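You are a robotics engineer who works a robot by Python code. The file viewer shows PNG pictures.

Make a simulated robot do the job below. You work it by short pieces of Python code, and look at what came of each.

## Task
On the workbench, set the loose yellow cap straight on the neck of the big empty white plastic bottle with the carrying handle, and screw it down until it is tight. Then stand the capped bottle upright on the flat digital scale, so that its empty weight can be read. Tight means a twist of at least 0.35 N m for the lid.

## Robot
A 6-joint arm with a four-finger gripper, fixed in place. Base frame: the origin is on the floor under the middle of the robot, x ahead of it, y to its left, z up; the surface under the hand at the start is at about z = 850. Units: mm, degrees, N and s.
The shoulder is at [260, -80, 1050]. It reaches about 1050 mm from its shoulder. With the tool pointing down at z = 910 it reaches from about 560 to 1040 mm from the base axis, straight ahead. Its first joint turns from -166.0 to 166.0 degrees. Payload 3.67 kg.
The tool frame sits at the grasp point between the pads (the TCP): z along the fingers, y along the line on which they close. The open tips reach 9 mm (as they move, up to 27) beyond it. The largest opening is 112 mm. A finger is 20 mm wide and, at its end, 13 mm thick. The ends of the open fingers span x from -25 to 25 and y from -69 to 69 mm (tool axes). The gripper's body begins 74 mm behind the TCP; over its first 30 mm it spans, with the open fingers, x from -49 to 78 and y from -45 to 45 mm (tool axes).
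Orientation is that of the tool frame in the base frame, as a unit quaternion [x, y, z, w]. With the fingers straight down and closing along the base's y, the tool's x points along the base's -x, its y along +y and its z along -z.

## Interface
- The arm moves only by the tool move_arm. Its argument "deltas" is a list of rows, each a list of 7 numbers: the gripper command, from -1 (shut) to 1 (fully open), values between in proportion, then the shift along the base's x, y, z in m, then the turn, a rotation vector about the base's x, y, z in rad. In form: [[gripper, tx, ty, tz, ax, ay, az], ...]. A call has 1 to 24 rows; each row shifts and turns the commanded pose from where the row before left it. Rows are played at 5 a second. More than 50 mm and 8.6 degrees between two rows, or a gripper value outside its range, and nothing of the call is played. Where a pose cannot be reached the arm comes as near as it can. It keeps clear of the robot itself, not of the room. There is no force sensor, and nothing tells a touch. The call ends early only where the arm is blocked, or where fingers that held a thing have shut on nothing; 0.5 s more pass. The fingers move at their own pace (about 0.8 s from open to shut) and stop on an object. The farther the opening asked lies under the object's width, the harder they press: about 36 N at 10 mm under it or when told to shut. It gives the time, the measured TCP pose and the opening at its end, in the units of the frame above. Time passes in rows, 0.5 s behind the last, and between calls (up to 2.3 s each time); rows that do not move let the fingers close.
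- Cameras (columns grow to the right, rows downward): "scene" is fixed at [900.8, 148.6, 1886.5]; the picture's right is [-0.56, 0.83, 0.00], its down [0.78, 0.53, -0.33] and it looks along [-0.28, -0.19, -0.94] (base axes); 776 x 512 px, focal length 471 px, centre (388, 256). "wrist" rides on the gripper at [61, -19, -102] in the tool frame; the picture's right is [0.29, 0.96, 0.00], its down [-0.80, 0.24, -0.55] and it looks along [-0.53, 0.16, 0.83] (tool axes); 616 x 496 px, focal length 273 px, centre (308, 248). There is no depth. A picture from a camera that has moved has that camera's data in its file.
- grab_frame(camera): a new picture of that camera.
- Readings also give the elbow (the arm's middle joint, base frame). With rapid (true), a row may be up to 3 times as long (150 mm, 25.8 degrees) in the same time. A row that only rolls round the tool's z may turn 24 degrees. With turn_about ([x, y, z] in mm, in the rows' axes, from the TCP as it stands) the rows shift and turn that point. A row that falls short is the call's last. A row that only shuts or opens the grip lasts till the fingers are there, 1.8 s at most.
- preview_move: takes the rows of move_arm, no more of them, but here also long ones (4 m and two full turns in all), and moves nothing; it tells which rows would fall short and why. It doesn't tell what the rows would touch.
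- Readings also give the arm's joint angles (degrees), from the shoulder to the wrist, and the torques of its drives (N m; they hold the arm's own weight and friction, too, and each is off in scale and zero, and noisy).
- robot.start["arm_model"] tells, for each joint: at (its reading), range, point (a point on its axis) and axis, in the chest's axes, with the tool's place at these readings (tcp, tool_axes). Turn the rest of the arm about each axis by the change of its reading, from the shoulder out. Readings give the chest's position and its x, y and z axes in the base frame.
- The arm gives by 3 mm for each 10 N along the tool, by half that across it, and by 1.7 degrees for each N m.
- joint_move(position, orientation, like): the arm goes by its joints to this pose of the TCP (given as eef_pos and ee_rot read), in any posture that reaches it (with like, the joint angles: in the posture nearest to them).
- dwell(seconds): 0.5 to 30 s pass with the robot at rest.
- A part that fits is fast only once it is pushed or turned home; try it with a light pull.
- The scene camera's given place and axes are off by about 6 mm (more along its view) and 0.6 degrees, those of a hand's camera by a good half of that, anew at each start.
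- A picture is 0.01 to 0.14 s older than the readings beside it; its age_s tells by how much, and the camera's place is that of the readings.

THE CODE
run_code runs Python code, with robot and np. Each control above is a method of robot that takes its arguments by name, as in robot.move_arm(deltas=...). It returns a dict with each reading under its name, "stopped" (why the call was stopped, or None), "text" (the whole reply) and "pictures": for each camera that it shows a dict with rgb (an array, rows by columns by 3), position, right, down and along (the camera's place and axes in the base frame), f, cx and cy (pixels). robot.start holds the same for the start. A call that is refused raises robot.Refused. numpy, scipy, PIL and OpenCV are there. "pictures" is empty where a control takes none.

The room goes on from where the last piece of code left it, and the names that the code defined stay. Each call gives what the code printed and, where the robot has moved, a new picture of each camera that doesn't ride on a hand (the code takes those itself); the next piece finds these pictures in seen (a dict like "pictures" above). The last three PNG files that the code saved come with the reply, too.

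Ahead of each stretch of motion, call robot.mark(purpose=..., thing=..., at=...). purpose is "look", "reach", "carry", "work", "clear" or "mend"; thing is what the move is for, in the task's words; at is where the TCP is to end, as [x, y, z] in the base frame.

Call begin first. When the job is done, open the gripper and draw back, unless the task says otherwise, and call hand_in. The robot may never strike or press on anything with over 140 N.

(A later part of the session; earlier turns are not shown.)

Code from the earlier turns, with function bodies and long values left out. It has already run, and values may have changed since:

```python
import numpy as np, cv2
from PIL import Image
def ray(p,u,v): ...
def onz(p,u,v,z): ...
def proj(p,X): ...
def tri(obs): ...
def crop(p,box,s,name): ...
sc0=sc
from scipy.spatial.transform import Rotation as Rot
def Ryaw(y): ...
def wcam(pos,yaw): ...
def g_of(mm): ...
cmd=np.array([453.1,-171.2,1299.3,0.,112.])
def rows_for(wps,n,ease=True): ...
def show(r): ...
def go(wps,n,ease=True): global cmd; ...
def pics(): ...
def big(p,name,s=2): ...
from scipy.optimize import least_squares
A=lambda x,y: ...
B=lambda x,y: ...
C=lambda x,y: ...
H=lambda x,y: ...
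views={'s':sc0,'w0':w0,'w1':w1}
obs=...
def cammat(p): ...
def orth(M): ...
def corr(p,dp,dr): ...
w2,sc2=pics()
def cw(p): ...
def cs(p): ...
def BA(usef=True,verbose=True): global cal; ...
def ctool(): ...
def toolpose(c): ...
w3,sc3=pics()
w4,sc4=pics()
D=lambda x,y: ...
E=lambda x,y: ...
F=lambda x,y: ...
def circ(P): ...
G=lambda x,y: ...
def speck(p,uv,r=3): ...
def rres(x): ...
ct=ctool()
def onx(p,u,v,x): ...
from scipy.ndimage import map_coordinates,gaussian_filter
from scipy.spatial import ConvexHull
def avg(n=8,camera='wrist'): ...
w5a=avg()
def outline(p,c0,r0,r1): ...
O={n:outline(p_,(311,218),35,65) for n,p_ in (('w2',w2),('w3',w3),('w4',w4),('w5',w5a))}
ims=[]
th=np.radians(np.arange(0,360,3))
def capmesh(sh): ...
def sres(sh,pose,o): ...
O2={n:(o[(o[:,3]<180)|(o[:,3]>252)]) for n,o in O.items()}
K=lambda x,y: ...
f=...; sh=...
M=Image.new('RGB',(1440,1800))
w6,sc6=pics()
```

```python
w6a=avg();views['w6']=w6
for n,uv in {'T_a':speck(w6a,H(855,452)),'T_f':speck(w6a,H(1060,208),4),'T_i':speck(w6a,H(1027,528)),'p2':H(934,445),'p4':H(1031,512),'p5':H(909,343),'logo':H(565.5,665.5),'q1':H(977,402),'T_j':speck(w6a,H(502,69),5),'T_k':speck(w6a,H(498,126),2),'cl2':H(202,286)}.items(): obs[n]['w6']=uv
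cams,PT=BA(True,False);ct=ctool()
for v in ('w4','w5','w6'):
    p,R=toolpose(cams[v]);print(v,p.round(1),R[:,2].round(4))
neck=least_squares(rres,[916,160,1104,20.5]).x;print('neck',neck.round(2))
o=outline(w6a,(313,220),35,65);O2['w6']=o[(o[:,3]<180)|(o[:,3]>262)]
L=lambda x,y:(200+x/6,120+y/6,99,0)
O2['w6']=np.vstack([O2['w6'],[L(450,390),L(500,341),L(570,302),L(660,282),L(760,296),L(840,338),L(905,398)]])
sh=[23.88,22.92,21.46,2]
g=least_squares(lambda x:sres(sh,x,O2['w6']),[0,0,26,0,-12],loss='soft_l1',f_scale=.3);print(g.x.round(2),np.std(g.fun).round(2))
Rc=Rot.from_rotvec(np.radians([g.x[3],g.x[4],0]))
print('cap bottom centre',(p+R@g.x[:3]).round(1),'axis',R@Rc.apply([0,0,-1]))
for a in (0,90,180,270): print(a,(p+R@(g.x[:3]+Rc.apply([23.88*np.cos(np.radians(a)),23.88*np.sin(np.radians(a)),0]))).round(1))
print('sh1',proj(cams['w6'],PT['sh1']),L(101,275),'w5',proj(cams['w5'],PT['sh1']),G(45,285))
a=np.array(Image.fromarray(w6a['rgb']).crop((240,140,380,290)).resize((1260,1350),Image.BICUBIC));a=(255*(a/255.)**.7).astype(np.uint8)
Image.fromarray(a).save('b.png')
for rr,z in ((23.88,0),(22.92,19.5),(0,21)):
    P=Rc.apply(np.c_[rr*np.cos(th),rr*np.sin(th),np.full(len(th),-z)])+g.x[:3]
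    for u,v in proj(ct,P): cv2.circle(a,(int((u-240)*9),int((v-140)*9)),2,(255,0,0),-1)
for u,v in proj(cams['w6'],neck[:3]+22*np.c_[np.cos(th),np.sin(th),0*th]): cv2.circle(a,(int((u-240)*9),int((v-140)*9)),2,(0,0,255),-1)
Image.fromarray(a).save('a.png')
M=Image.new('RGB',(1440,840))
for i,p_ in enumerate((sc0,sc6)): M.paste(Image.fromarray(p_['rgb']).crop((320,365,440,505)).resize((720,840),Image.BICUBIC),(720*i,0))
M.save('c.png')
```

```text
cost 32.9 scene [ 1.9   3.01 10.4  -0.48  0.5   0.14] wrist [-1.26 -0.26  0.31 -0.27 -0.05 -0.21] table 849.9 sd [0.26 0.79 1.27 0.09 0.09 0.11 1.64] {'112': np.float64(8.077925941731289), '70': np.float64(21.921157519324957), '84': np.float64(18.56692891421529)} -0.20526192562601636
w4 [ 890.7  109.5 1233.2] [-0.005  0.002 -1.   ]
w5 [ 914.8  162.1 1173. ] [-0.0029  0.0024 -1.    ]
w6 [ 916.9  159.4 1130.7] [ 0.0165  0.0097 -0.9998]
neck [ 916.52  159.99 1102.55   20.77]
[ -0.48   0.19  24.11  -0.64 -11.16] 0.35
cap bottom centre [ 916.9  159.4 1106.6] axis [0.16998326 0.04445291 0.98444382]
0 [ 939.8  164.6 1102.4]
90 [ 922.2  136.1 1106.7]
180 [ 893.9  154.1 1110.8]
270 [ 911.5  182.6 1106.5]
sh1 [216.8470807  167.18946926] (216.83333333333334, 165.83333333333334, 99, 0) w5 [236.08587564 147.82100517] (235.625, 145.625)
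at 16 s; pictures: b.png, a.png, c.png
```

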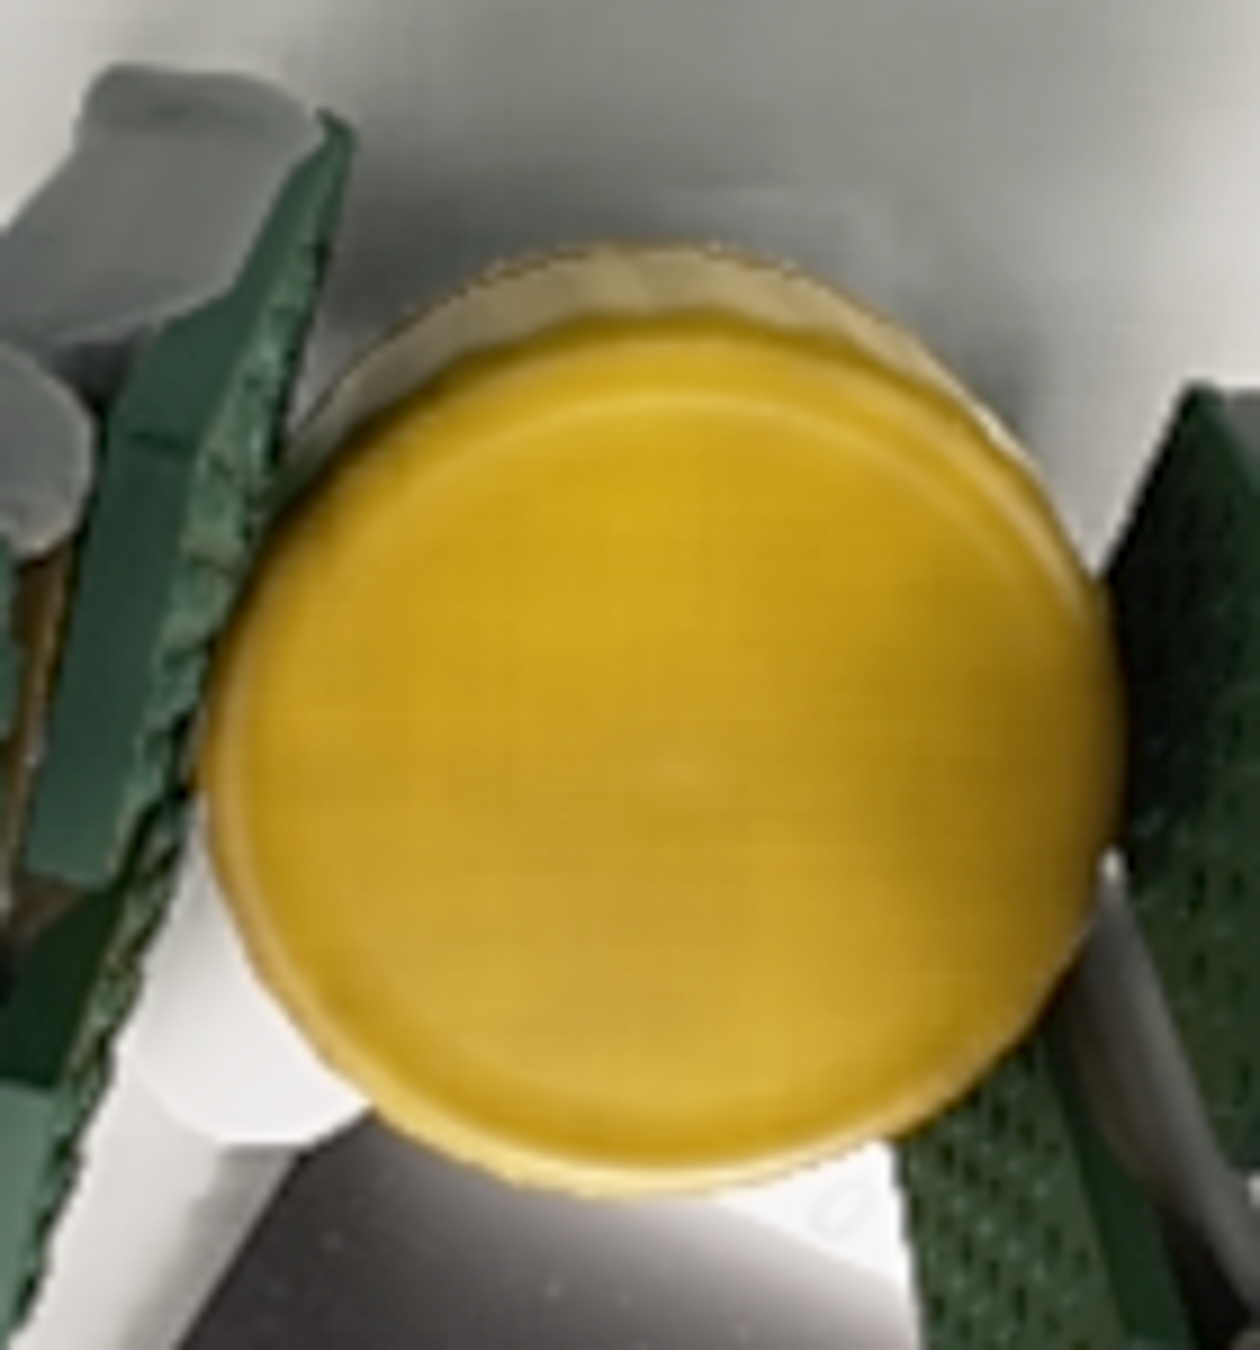

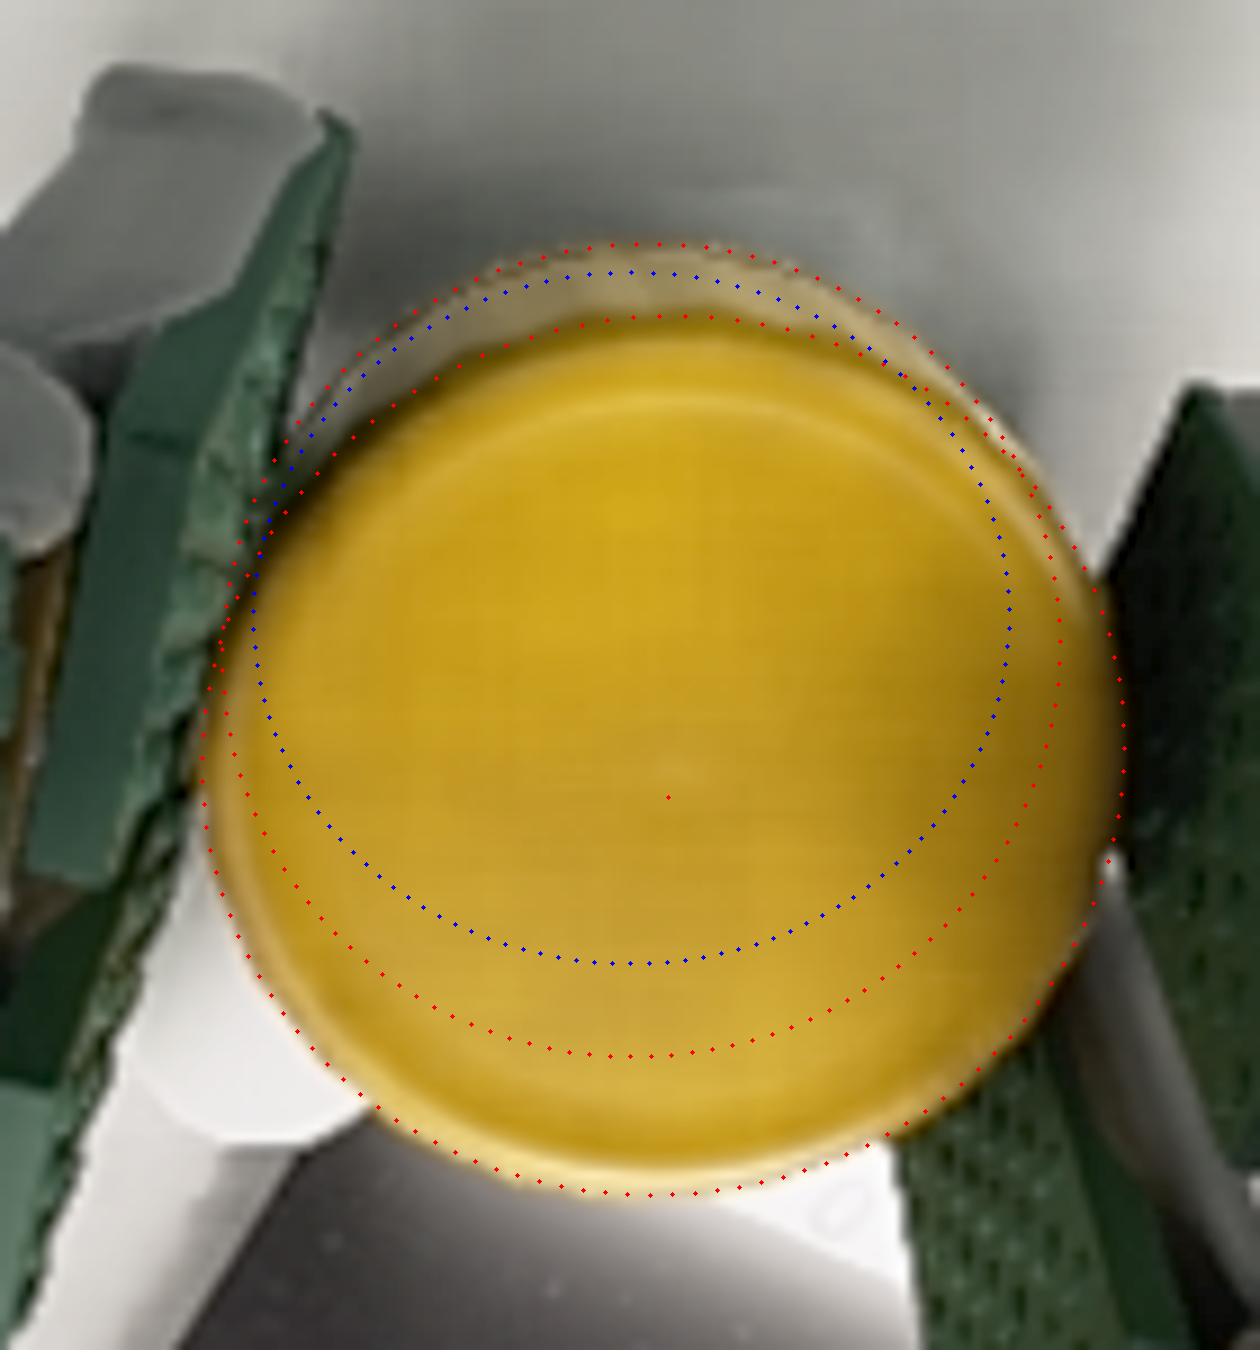

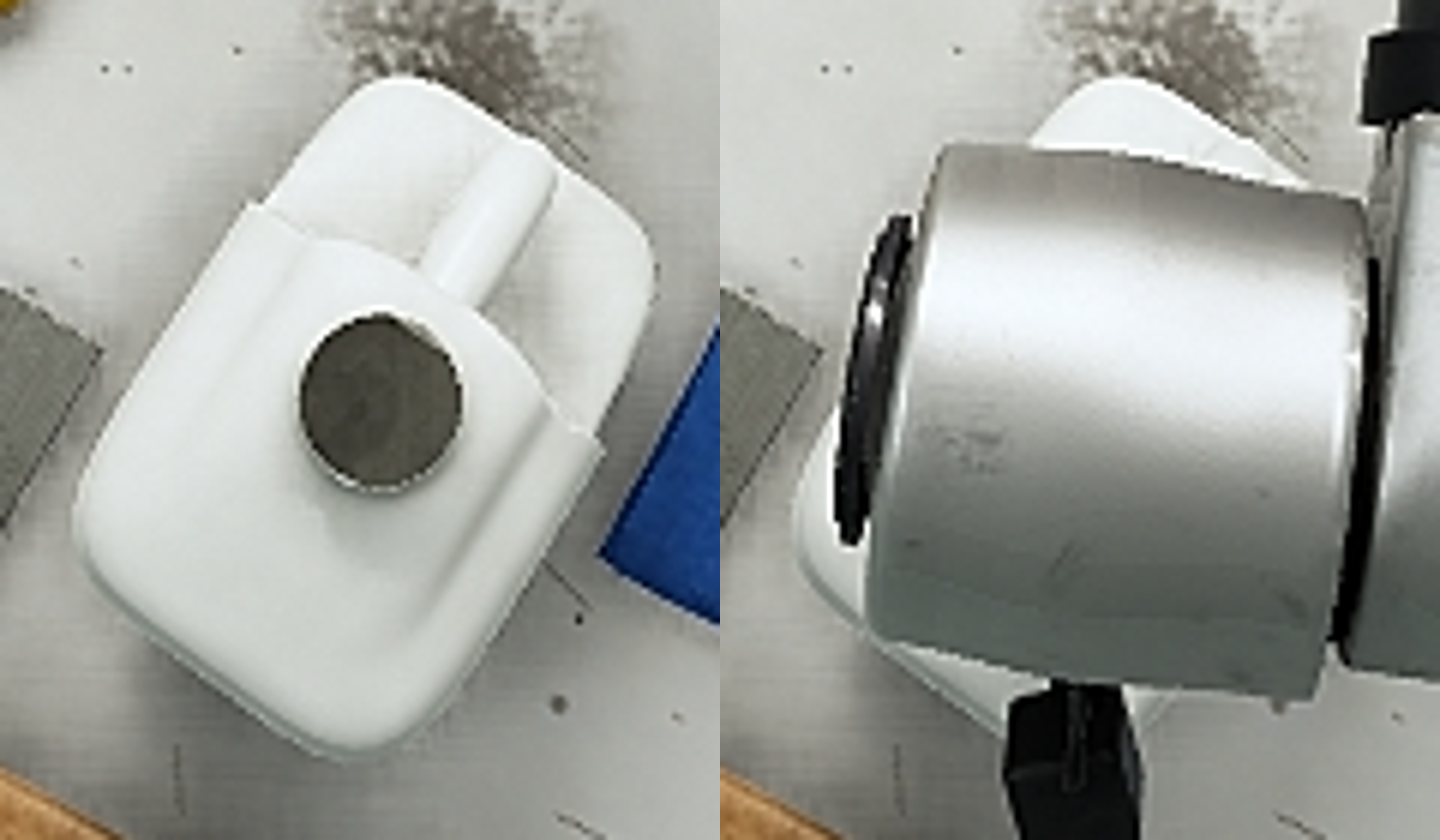

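```python
robot.mark(purpose='mend',thing='yellow cap',at=[916,159,1129])
r=go([(915.7,158.4,1127.5,193,0)],4)
w7=avg()
def camfit(p,guess=None):
    # refine a wrist view's pose from known table specks
    c0=cw(p);use=[]
    for n in PT:
        if n[0]=='T' and n!='T_corner':
            uv=proj(c0,PT[n])
            if 8<uv[0]<608 and 8<uv[1]<340:
                gq=p['rgb'][int(uv[1])-5:int(uv[1])+6,int(uv[0])-5:int(uv[0])+6].astype(float).mean(2)
                bd=np.r_[gq[0],gq[-1],gq[:,0],gq[:,-1]]
                if bd.min()>120 and bd.min()-gq.min()>20: use.append((n,speck(p,uv,5)))
    f=least_squares(lambda x:np.r_[np.concatenate([(proj(corr(c0,x[:3],x[3:]),PT[n])-uv)/.2 for n,uv in use]+[[]]),x/[1,1,1,.12,.12,.12]],np.zeros(6),loss='soft_l1',f_scale=2)
    print('specks',[n for n,_ in use],f.x.round(2),round(f.cost,1));return corr(c0,f.x[:3],f.x[3:])
def capfit(p,name='a.png',x0=(0,0,26,0,-5),c0=(313,220),r1=65):
    o=outline(p,c0,35,r1);o=o[(o[:,3]<180)|(o[:,3]>258)]
    top_=o[:,3]>258;o[top_,2]=np.where(o[top_,2]>10,99,0)
    g=least_squares(lambda x:sres(sh,x,o),x0,loss='cauchy',f_scale=.4);print('cap in tool',g.x.round(2),np.median(abs(g.fun)).round(2))
    Rc=Rot.from_rotvec(np.radians([g.x[3],g.x[4],0]));c=camfit(p);pp,R=toolpose(c)
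    print('tool',pp.round(1),R[:,2].round(4),'cap bottom',(pp+R@g.x[:3]).round(1),'axis',(R@Rc.apply([0,0,-1])).round(3))
    a=np.array(Image.fromarray(p['rgb']).crop((230,120,390,290)).resize((1280,1360),Image.BICUBIC));a=(255*(a/255.)**.7).astype(np.uint8)
    for rr,z in ((23.88,0),(22.92,19.5),(0,20)):
        P=Rc.apply(np.c_[rr*np.cos(th),rr*np.sin(th),np.full(len(th),-z)])+g.x[:3]
        for u,v in proj(ct,P)[::2]: cv2.circle(a,(int((u-230)*8),int((v-120)*8)),2,(255,0,0),-1)
    for u,v in proj(c,neck[:3]+20.77*np.c_[np.cos(th),np.sin(th),0*th])[::2]: cv2.circle(a,(int((u-230)*8),int((v-120)*8)),2,(0,0,255),-1)
    Image.fromarray(a).save(name);return g.x,c
_=capfit(w5a,'b.png');_=capfit(w7)
```

```text
{'stopped': None, 't': 17.5, 'eef_pos': [916.9, 158.9, 1129.5], 'ee_rot': [0.994, 0.112, 0.001, 0.0], 'opening': 46.6, 'joint angles': [-25.7, 42.4, 0.0, 48.6, 0.0, 88.6, -167.1], 'joint torques': [2.26, -31.82, 0.23, -12.91, -1.28, 0.0, -0.06]}
  yaw/pitch/roll [-1.6714e+02 -1.1000e-01  1.0000e-02] cmd [ 915.7  158.4 1127.5  193.     0. ]
cap in tool [ 0.47 -0.24 26.21  0.67 -0.74] 0.23
specks ['T_a', 'T_f', 'T_j'] [-0.73  0.4   0.51 -0.04 -0.06 -0.05] 0.8
tool [ 914.8  161.9 1172.9] [-0.0028  0.0031 -1.    ] cap bottom [ 915.1  162.3 1146.6] axis [ 0.018 -0.012  1.   ]
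cap in tool [ -0.39  -0.13  24.     0.89 -10.37] 0.25
specks ['T_a', 'T_f', 'T_j'] [ 0.4  -0.52  0.94  0.04 -0.01  0.03] 0.9
tool [ 918.6  159.5 1131.3] [ 0.0036  0.0058 -1.    ] cap bottom [ 918.3  159.7 1107.3] axis [0.175 0.019 0.984]
at 17 s; pictures: scene, b.png, a.png
```

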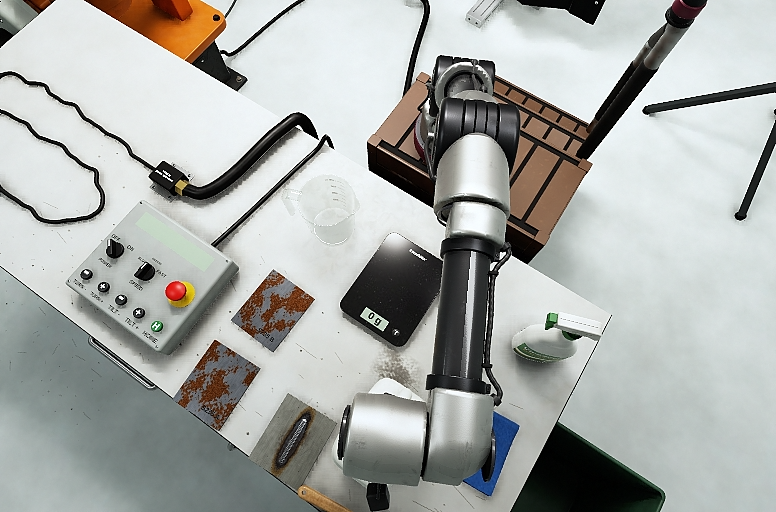

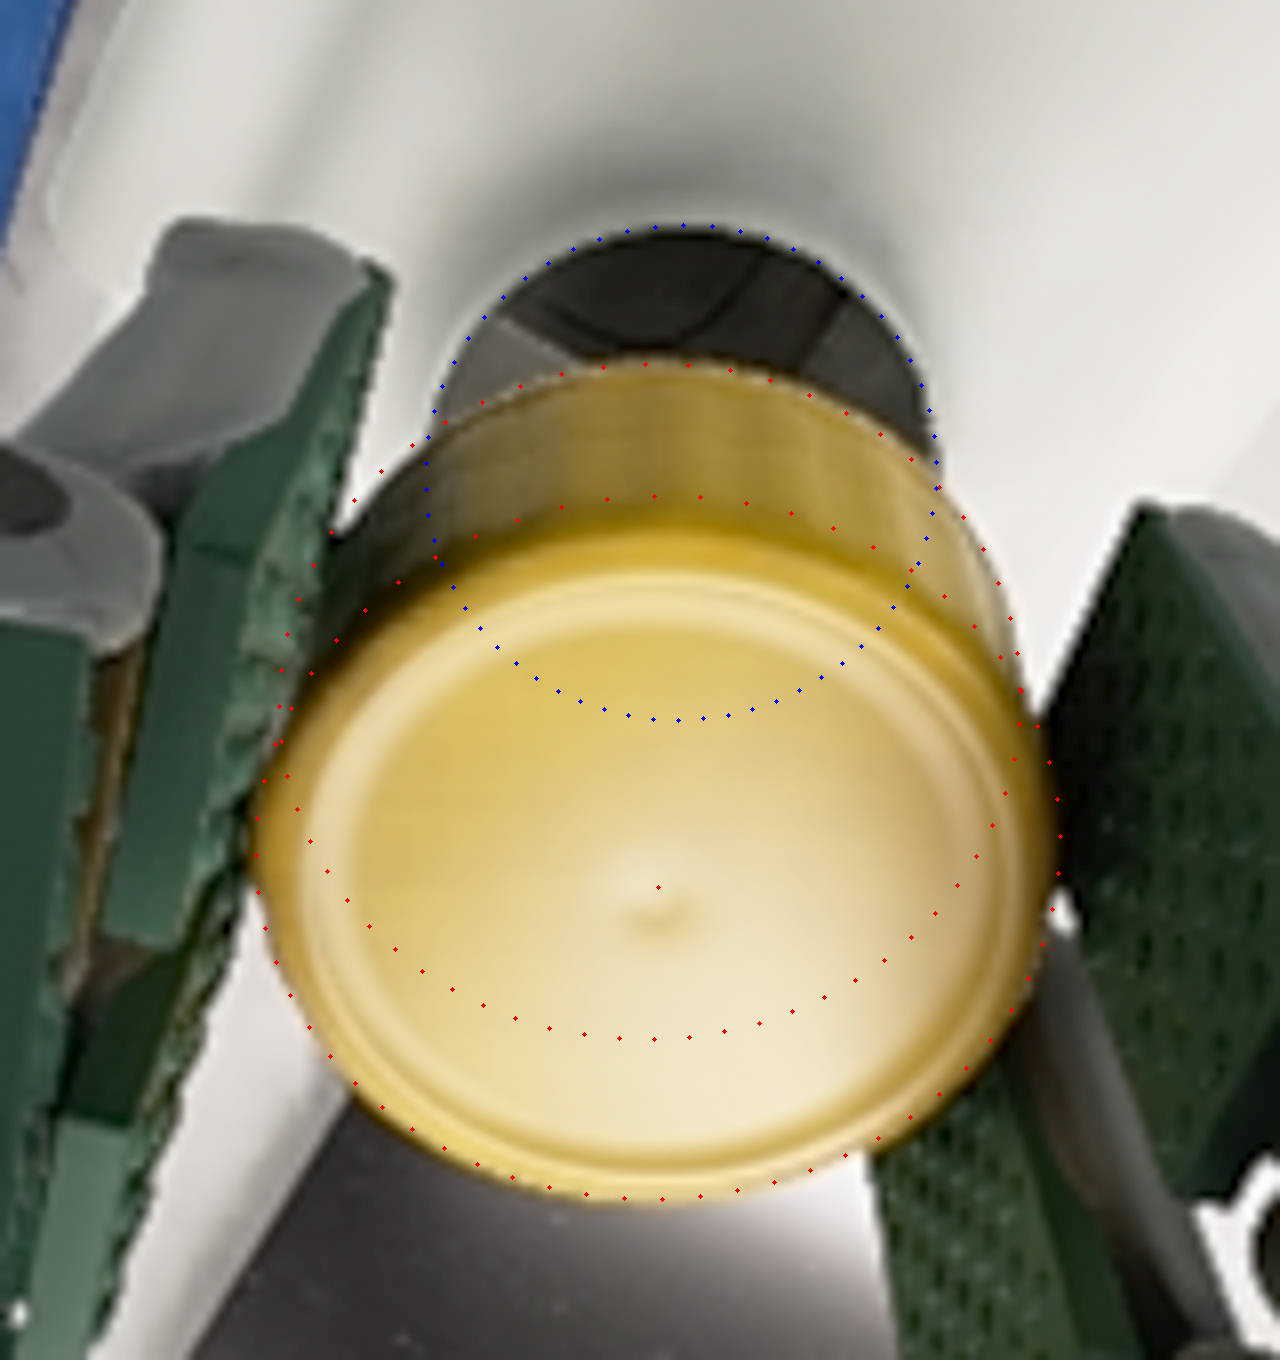

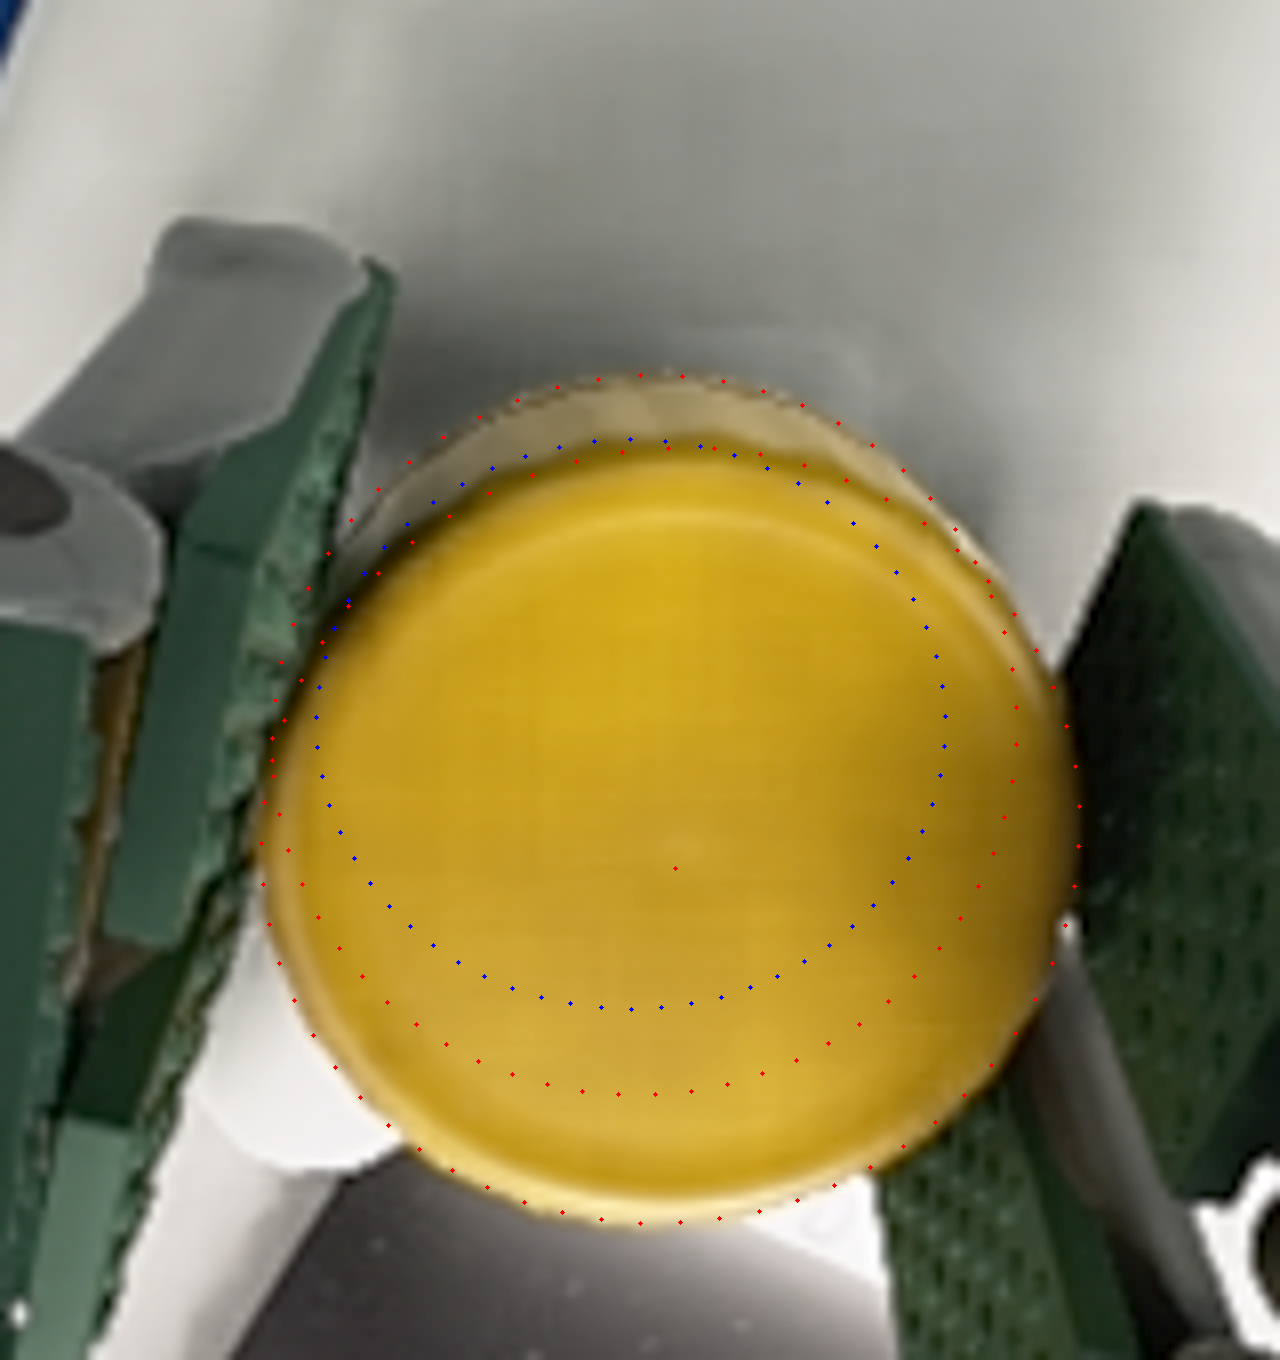

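```python
from scipy.interpolate import splprep,splev
def snap(p,pts,n=30,rng=1.2):
    pts=np.array(pts)[:,:2];tck,_=splprep(pts.T,s=0,k=min(3,len(pts)-1));t=np.linspace(0,1,n)
    P=np.array(splev(t,tck)).T;T=np.array(splev(t,tck,der=1)).T;N=np.c_[T[:,1],-T[:,0]];N/=np.linalg.norm(N,axis=1)[:,None]
    im=gaussian_filter(p['rgb'].astype(float),(.6,.6,0));rr=np.arange(-rng,rng+.01,.05);out=[]
    for a,b in zip(P,N):
        q=a+rr[:,None]*b;y=np.stack([map_coordinates(im[...,k],[q[:,1]-.5,q[:,0]-.5],order=3) for k in range(3)],1)
        gm=np.linalg.norm(np.gradient(y,axis=0),axis=1);out.append((*q[np.argmax(gm)],99,0))
    return np.array(out)
N8=lambda x,y:(230+x/8,120+y/8)
far5=[G(*q) for q in [(251,935),(275,1050),(350,1170),(500,1258),(660,1285),(860,1230),(1000,1095),(1055,930)]]
near5=[G(*q) for q in [(340,612),(385,553),(432,515),(520,468),(650,440),(760,455),(860,495),(942,570),(1000,680),(1030,790)]]
far7=[N8(*q) for q in [(258,860),(285,990),(340,1085),(420,1155),(520,1205),(650,1226),(800,1205),(930,1130),(1030,1010),(1080,850)]]
near7=[N8(*q) for q in [(338,548),(390,478),(460,425),(550,388),(660,375),(780,395),(880,452),(970,540),(1050,670)]]
all2=[K(*q)[:2] for q in [(75,440),(84,340),(102,265),(145,190),(205,131),(290,96),(375,87),(465,104),(560,163),(620,255),(655,400),(650,505),(595,605),(500,675),(370,702),(240,675),(130,595),(85,510)]]
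O3={'w2':snap(w2,all2,70),'w4':np.vstack([snap(w4,far5),snap(w4,near5)]),'w5':np.vstack([snap(w5a,far5),snap(w5a,near5)]),'w7':np.vstack([snap(w7,far7),snap(w7,near7)])}
f=least_squares(lambda x:sres([x[0],x[4],x[1],2],np.array([x[2],x[3],30.3,0,0]),O3['w2']),[23.5,21,0,0,23],loss='soft_l1',f_scale=.3);print('table',f.x.round(2),np.std(f.fun))
for n in O3:
    g=least_squares(lambda x:sres([f.x[0],f.x[4],f.x[1],2],x,O3[n]),[0,0,30,0,0],loss='soft_l1',f_scale=.3);print(n,g.x.round(2),np.std(g.fun).round(2))
for h in (21,23,25,27,29):
  for rt in (22.9,23.85):
    print(h,rt,end=' ')
    for n in O3:
        g=least_squares(lambda x:sres([23.85,rt,h,2],x,O3[n]),[0,0,30,0,0],loss='soft_l1',f_scale=.3);print(n,g.x[[0,2,4]].round(1),np.std(g.fun).round(2),end=' ')
    print()
```

```text
table [23.84 21.92 -0.22 -0.32 22.69] 0.36670747352702715
w2 [-0.24 -0.35 30.28  0.18 -0.26] 0.36
w4 [ 0.47  0.06 26.64 -0.22  1.34] 0.32
w5 [ 0.51  0.17 26.29 -1.85 -1.78] 0.56
w7 [ -0.58   0.16  23.28  -2.31 -14.75] 0.5
21 22.9 w2 [-0.2 29.6 -0.8] 0.39 w4 [ 0.5 25.9 -0.1] 0.29 w5 [ 0.6 25.5 -2.9] 0.58 w7 [ -0.6  23.3 -13.5] 0.5 
21 23.85 w2 [-0.7 32.   0.1] 0.79 w4 [-0.2 28.1 -0.5] 0.41 w5 [-0.  27.7 -3.4] 0.65 w7 [-1.5 27.  -8.7] 0.57 
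23 22.9 w2 [-0.6 32.3  1.1] 0.41 w4 [ 0.1 28.7  2.5] 0.29 w5 [ 0.1 28.3 -0.7] 0.52 w7 [ -1.2  25.2 -14.3] 0.51 
23 23.85 w2 [-1.3 34.7  0.7] 0.67 w4 [-0.6 30.9  2.4] 0.33 w5 [-0.5 30.6 -0.6] 0.56 w7 [-2.2 29.2 -9.7] 0.57 
25 22.9 w2 [-1.4 34.9 -0.8] 0.58 w4 [-0.3 31.6  5.5] 0.42 w5 [-0.4 31.1  0.8] 0.53 w7 [ -1.7  27.1 -14.6] 0.52 
25 23.85 w2 [-1.8 37.7  3. ] 0.63 w4 [-0.9 33.8  5.2] 0.33 w5 [-0.9 33.5  2. ] 0.52 w7 [ -2.8  31.3 -10.8] 0.59 
27 22.9 w2 [-2.2 36.6 -5.7] 0.69 w4 [-0.6 34.6  8.7] 0.66 w5 [-0.7 34.3  4.7] 0.66 w7 [ -2.3  28.9 -15.1] 0.54 
27 23.85 w2 [-2.8 40.5  0.7] 0.76 w4 [-1.3 36.7  7.5] 0.47 w5 [-1.3 36.4  4.8] 0.57 w7 [ -3.5  33.2 -11.7] 0.6 
29 22.9 w2 [-2.6 37.3 -9.5] 0.77 w4 [-0.9 37.7 11.5] 0.95 w5 [-1.  37.5  8.5] 0.9 w7 [ -2.8  30.8 -15.2] 0.55 
29 23.85 w2 [-3.7 42.8 -2.5] 0.88 w4 [-1.7 39.7 10.3] 0.69 w5 [-1.8 39.5  6.7] 0.69 w7 [ -4.   34.7 -13.2] 0.62
at 17 s; pictures: none, as the robot has not moved
```

```python
r=go([(913.7,158.4,1128,193,0)],2,ease=False)
w8=avg();_=capfit(w8)
```

```text
{'stopped': None, 't': 18.3, 'eef_pos': [913.0, 159.0, 1131.0], 'ee_rot': [0.994, 0.112, 0.001, 0.0], 'opening': 46.6, 'joint angles': [-25.8, 41.9, 0.0, 49.7, 0.0, 88.1, -167.1], 'joint torques': [1.32, -32.14, -0.3, -12.96, -1.32, 0.64, -0.02]}
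  yaw/pitch/roll [-1.6714e+02 -1.1000e-01  1.0000e-02] cmd [ 913.7  158.4 1128.   193.     0. ]
cap in tool [ -0.38  -0.14  23.96   0.97 -10.41] 0.22
specks ['T_a', 'T_f', 'T_j'] [ 0.29 -0.17 -0.61  0.07  0.03  0.04] 0.7
tool [ 916.   159.4 1130.9] [ 0.0036  0.0044 -1.    ] cap bottom [ 915.7  159.5 1106.9] axis [0.176 0.019 0.984]
at 18 s; pictures: scene, a.png
```

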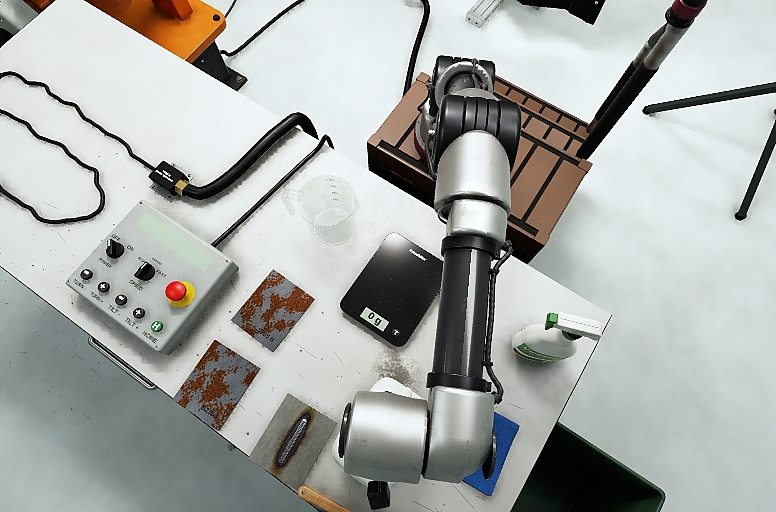

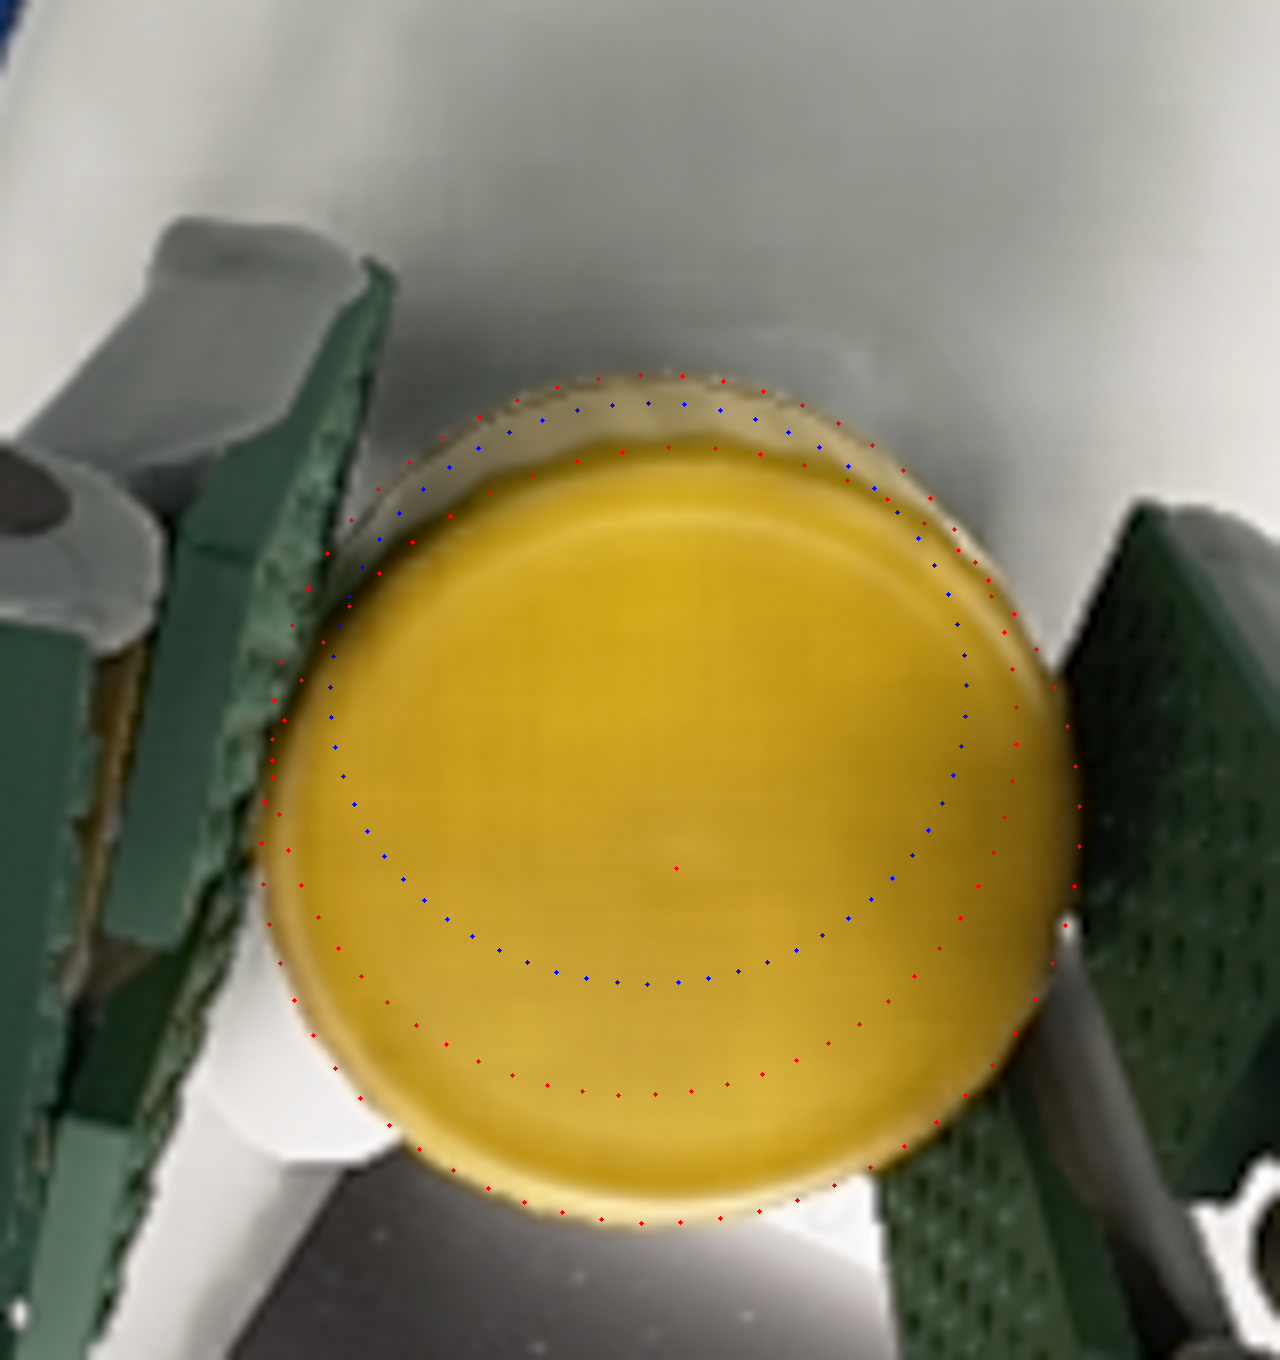

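```python
sc8=avg(8,'scene')
def shift(a,b,box):
    x0,y0,x1,y1=box;A_=a['rgb'].astype(float).mean(2);B_=b['rgb'].astype(float).mean(2)
    A_=gaussian_filter(A_,.8);B_=gaussian_filter(B_,.8);yy,xx=np.mgrid[y0:y1,x0:x1]
    f=least_squares(lambda x:(map_coordinates(B_,[yy+x[1],xx+x[0]],order=1)*x[2]+x[3]-A_[y0:y1,x0:x1]).ravel(),[.01,.01,1,0]);return f.x[:2].round(2)
for nm,q in (('sc6',sc6),('sc8',sc8)): print(nm,shift(sc0,q,(378,374,396,383)),shift(sc0,q,(328,446,337,466)),shift(sc0,q,(395,340,410,352)))
big(w8,'w.png')
```

```text
sc6 [-0.  0.] [-0.32 -0.53] [-0.02  0.  ]
sc8 [-0.2 -0.2] [ 0.04 -0.87] [-0.02  0.  ]
at 18 s; pictures: w.png
```

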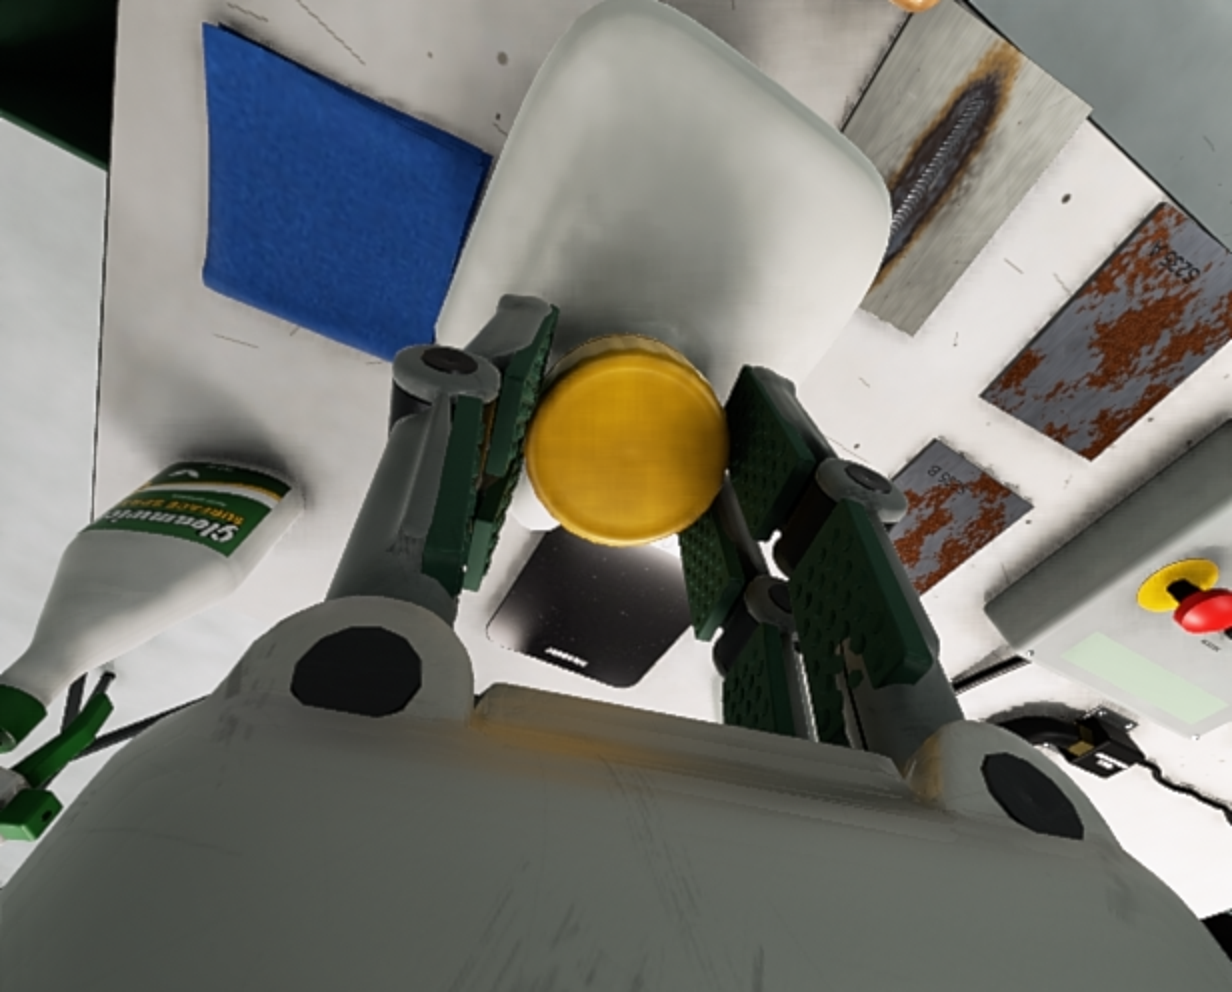

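```python
r=robot.move_arm(deltas=[[g_of(55),0,0,0,0,0,0]]);cmd[4]=55;show(r)
w9=avg();_=capfit(w9,x0=(0,0,30,0,0),c0=(313,215));big(w9,'w.png')
```

```text
{'stopped': None, 't': 19.0, 'eef_pos': [912.9, 157.7, 1128.7], 'ee_rot': [0.994, 0.112, 0.0, 0.0], 'opening': 55.5, 'joint angles': [-25.8, 41.8, 0.0, 50.0, 0.0, 88.0, -167.1], 'joint torques': [1.52, -34.13, -0.06, -14.46, -1.51, 0.04, -0.05]}
  yaw/pitch/roll [-167.14    0.     -0.  ] cmd [ 913.7  158.4 1128.   193.    55. ]
cap in tool [ 1.4  -0.72 26.52  0.71  0.24] 0.2
specks ['T_f', 'T_j'] [-0.12 -0.75 -0.26  0.07 -0.03 -0.  ] 0.5
tool [ 915.3  159.4 1129.9] [ 0.0025  0.003  -1.    ] cap bottom [ 916.6  160.5 1103.3] axis [-0.004 -0.016  1.   ]
at 19 s; pictures: scene, a.png, w.png
```

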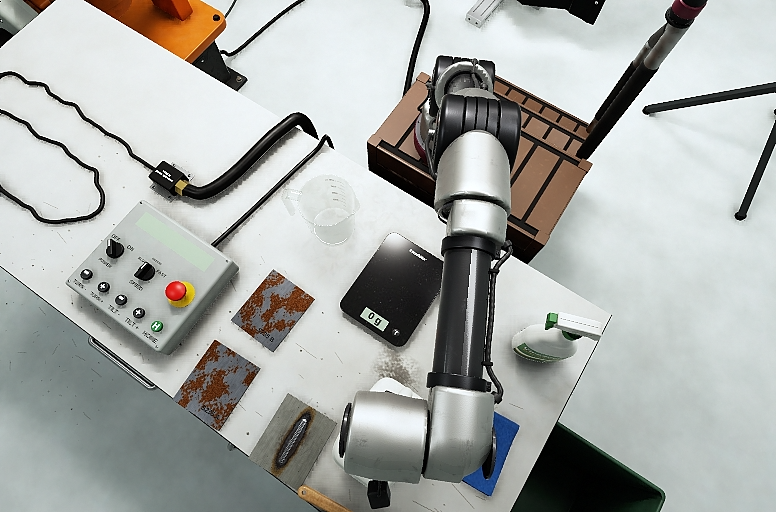

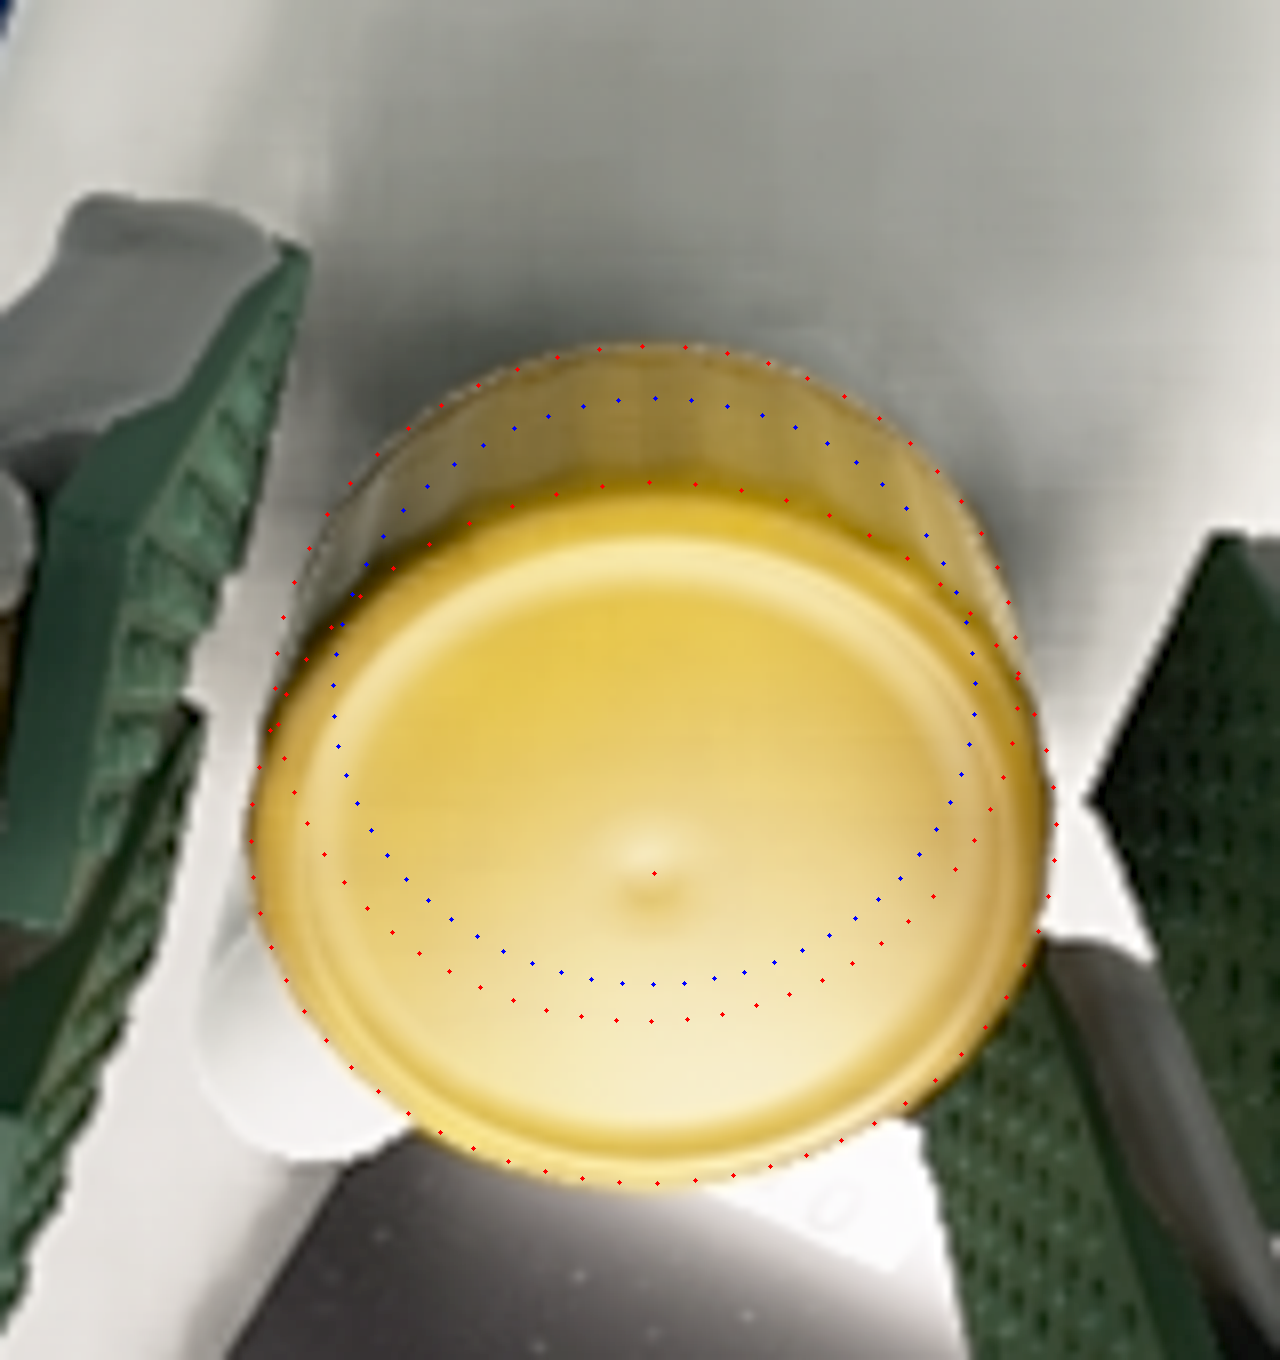

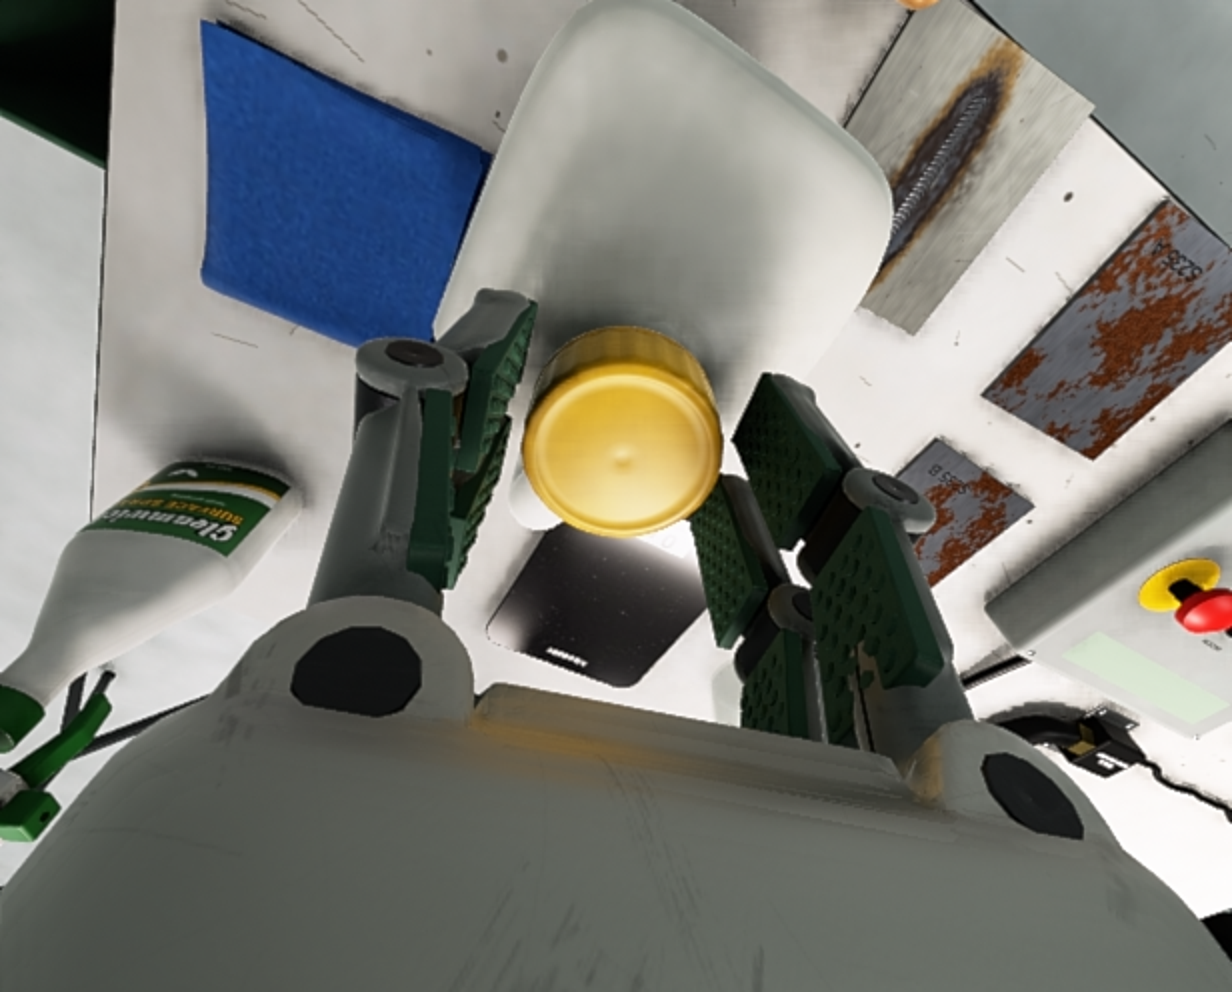

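```python
robot.mark(purpose='reach',thing='yellow cap',at=[916,160,1129])
r=go([(914.8,159.2,1128,193,55)],1,ease=False)
r=robot.move_arm(deltas=[[-1,0,0,0,0,0,0]]);cmd[4]=0;show(r)
w10=avg(4);_=capfit(w10,'b.png',x0=(0,0,27,0,0),c0=(313,218))
robot.mark(purpose='work',thing='yellow cap',at=[916,160,1125])
r=go([(914.8,159.2,1125,193,0)],2,ease=False)
w11=avg(4);_=capfit(w11,x0=(0,0,27,0,0),c0=(313,218))
```

```text
{'stopped': None, 't': 19.8, 'eef_pos': [914.6, 160.0, 1128.4], 'ee_rot': [0.994, 0.112, 0.0, 0.0], 'opening': 55.5, 'joint angles': [-25.9, 42.1, 0.0, 49.6, 0.0, 88.1, -167.0], 'joint torques': [1.67, -34.29, -0.12, -13.9, -1.48, -0.07, -0.13]}
  yaw/pitch/roll [-167.14    0.     -0.  ] cmd [ 914.8  159.2 1128.   193.    55. ]
{'stopped': None, 't': 20.9, 'eef_pos': [915.9, 158.9, 1128.8], 'ee_rot': [0.994, 0.113, 0.0, 0.0], 'opening': 46.0, 'joint angles': [-25.8, 42.4, 0.0, 49.0, 0.0, 88.5, -167.0], 'joint torques': [2.05, -33.04, -0.13, -13.86, -1.63, -0.17, -0.05]}
  yaw/pitch/roll [-167.03    0.     -0.  ] cmd [ 914.8  159.2 1128.   193.     0. ]
cap in tool [-0.69  0.22 25.86 -0.76 -2.49] 0.21
specks ['T_a', 'T_f', 'T_j'] [-0.57  0.05  0.64 -0.01 -0.09 -0.04] 1.0
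tool [ 917.2  160.4 1129.3] [-8.0e-04  2.7e-03 -1.0e+00] cap bottom [ 916.6  160.1 1103.4] axis [0.04  0.02  0.999]
{'stopped': None, 't': 21.4, 'eef_pos': [915.7, 159.0, 1128.7], 'ee_rot': [0.994, 0.113, 0.001, 0.0], 'opening': 46.0, 'joint angles': [-25.9, 42.3, 0.0, 49.2, -0.1, 88.4, -167.0], 'joint torques': [0.74, -30.22, -0.12, -11.56, -0.84, -0.25, -0.01]}
  yaw/pitch/roll [-1.6703e+02 -1.1000e-01  1.0000e-02] cmd [ 914.8  159.2 1125.   193.     0. ]
cap in tool [-0.72  0.31 25.95 -1.37 -2.33] 0.2
specks ['T_a', 'T_f', 'T_j'] [-0.69  0.09  0.66 -0.02 -0.1  -0.06] 1.3
tool [ 917.   160.6 1129.2] [ 7.e-04  2.e-03 -1.e+00] cap bottom [ 916.4  160.2 1103.2] axis [0.034 0.03  0.999]
at 21 s; pictures: scene, b.png, a.png
```

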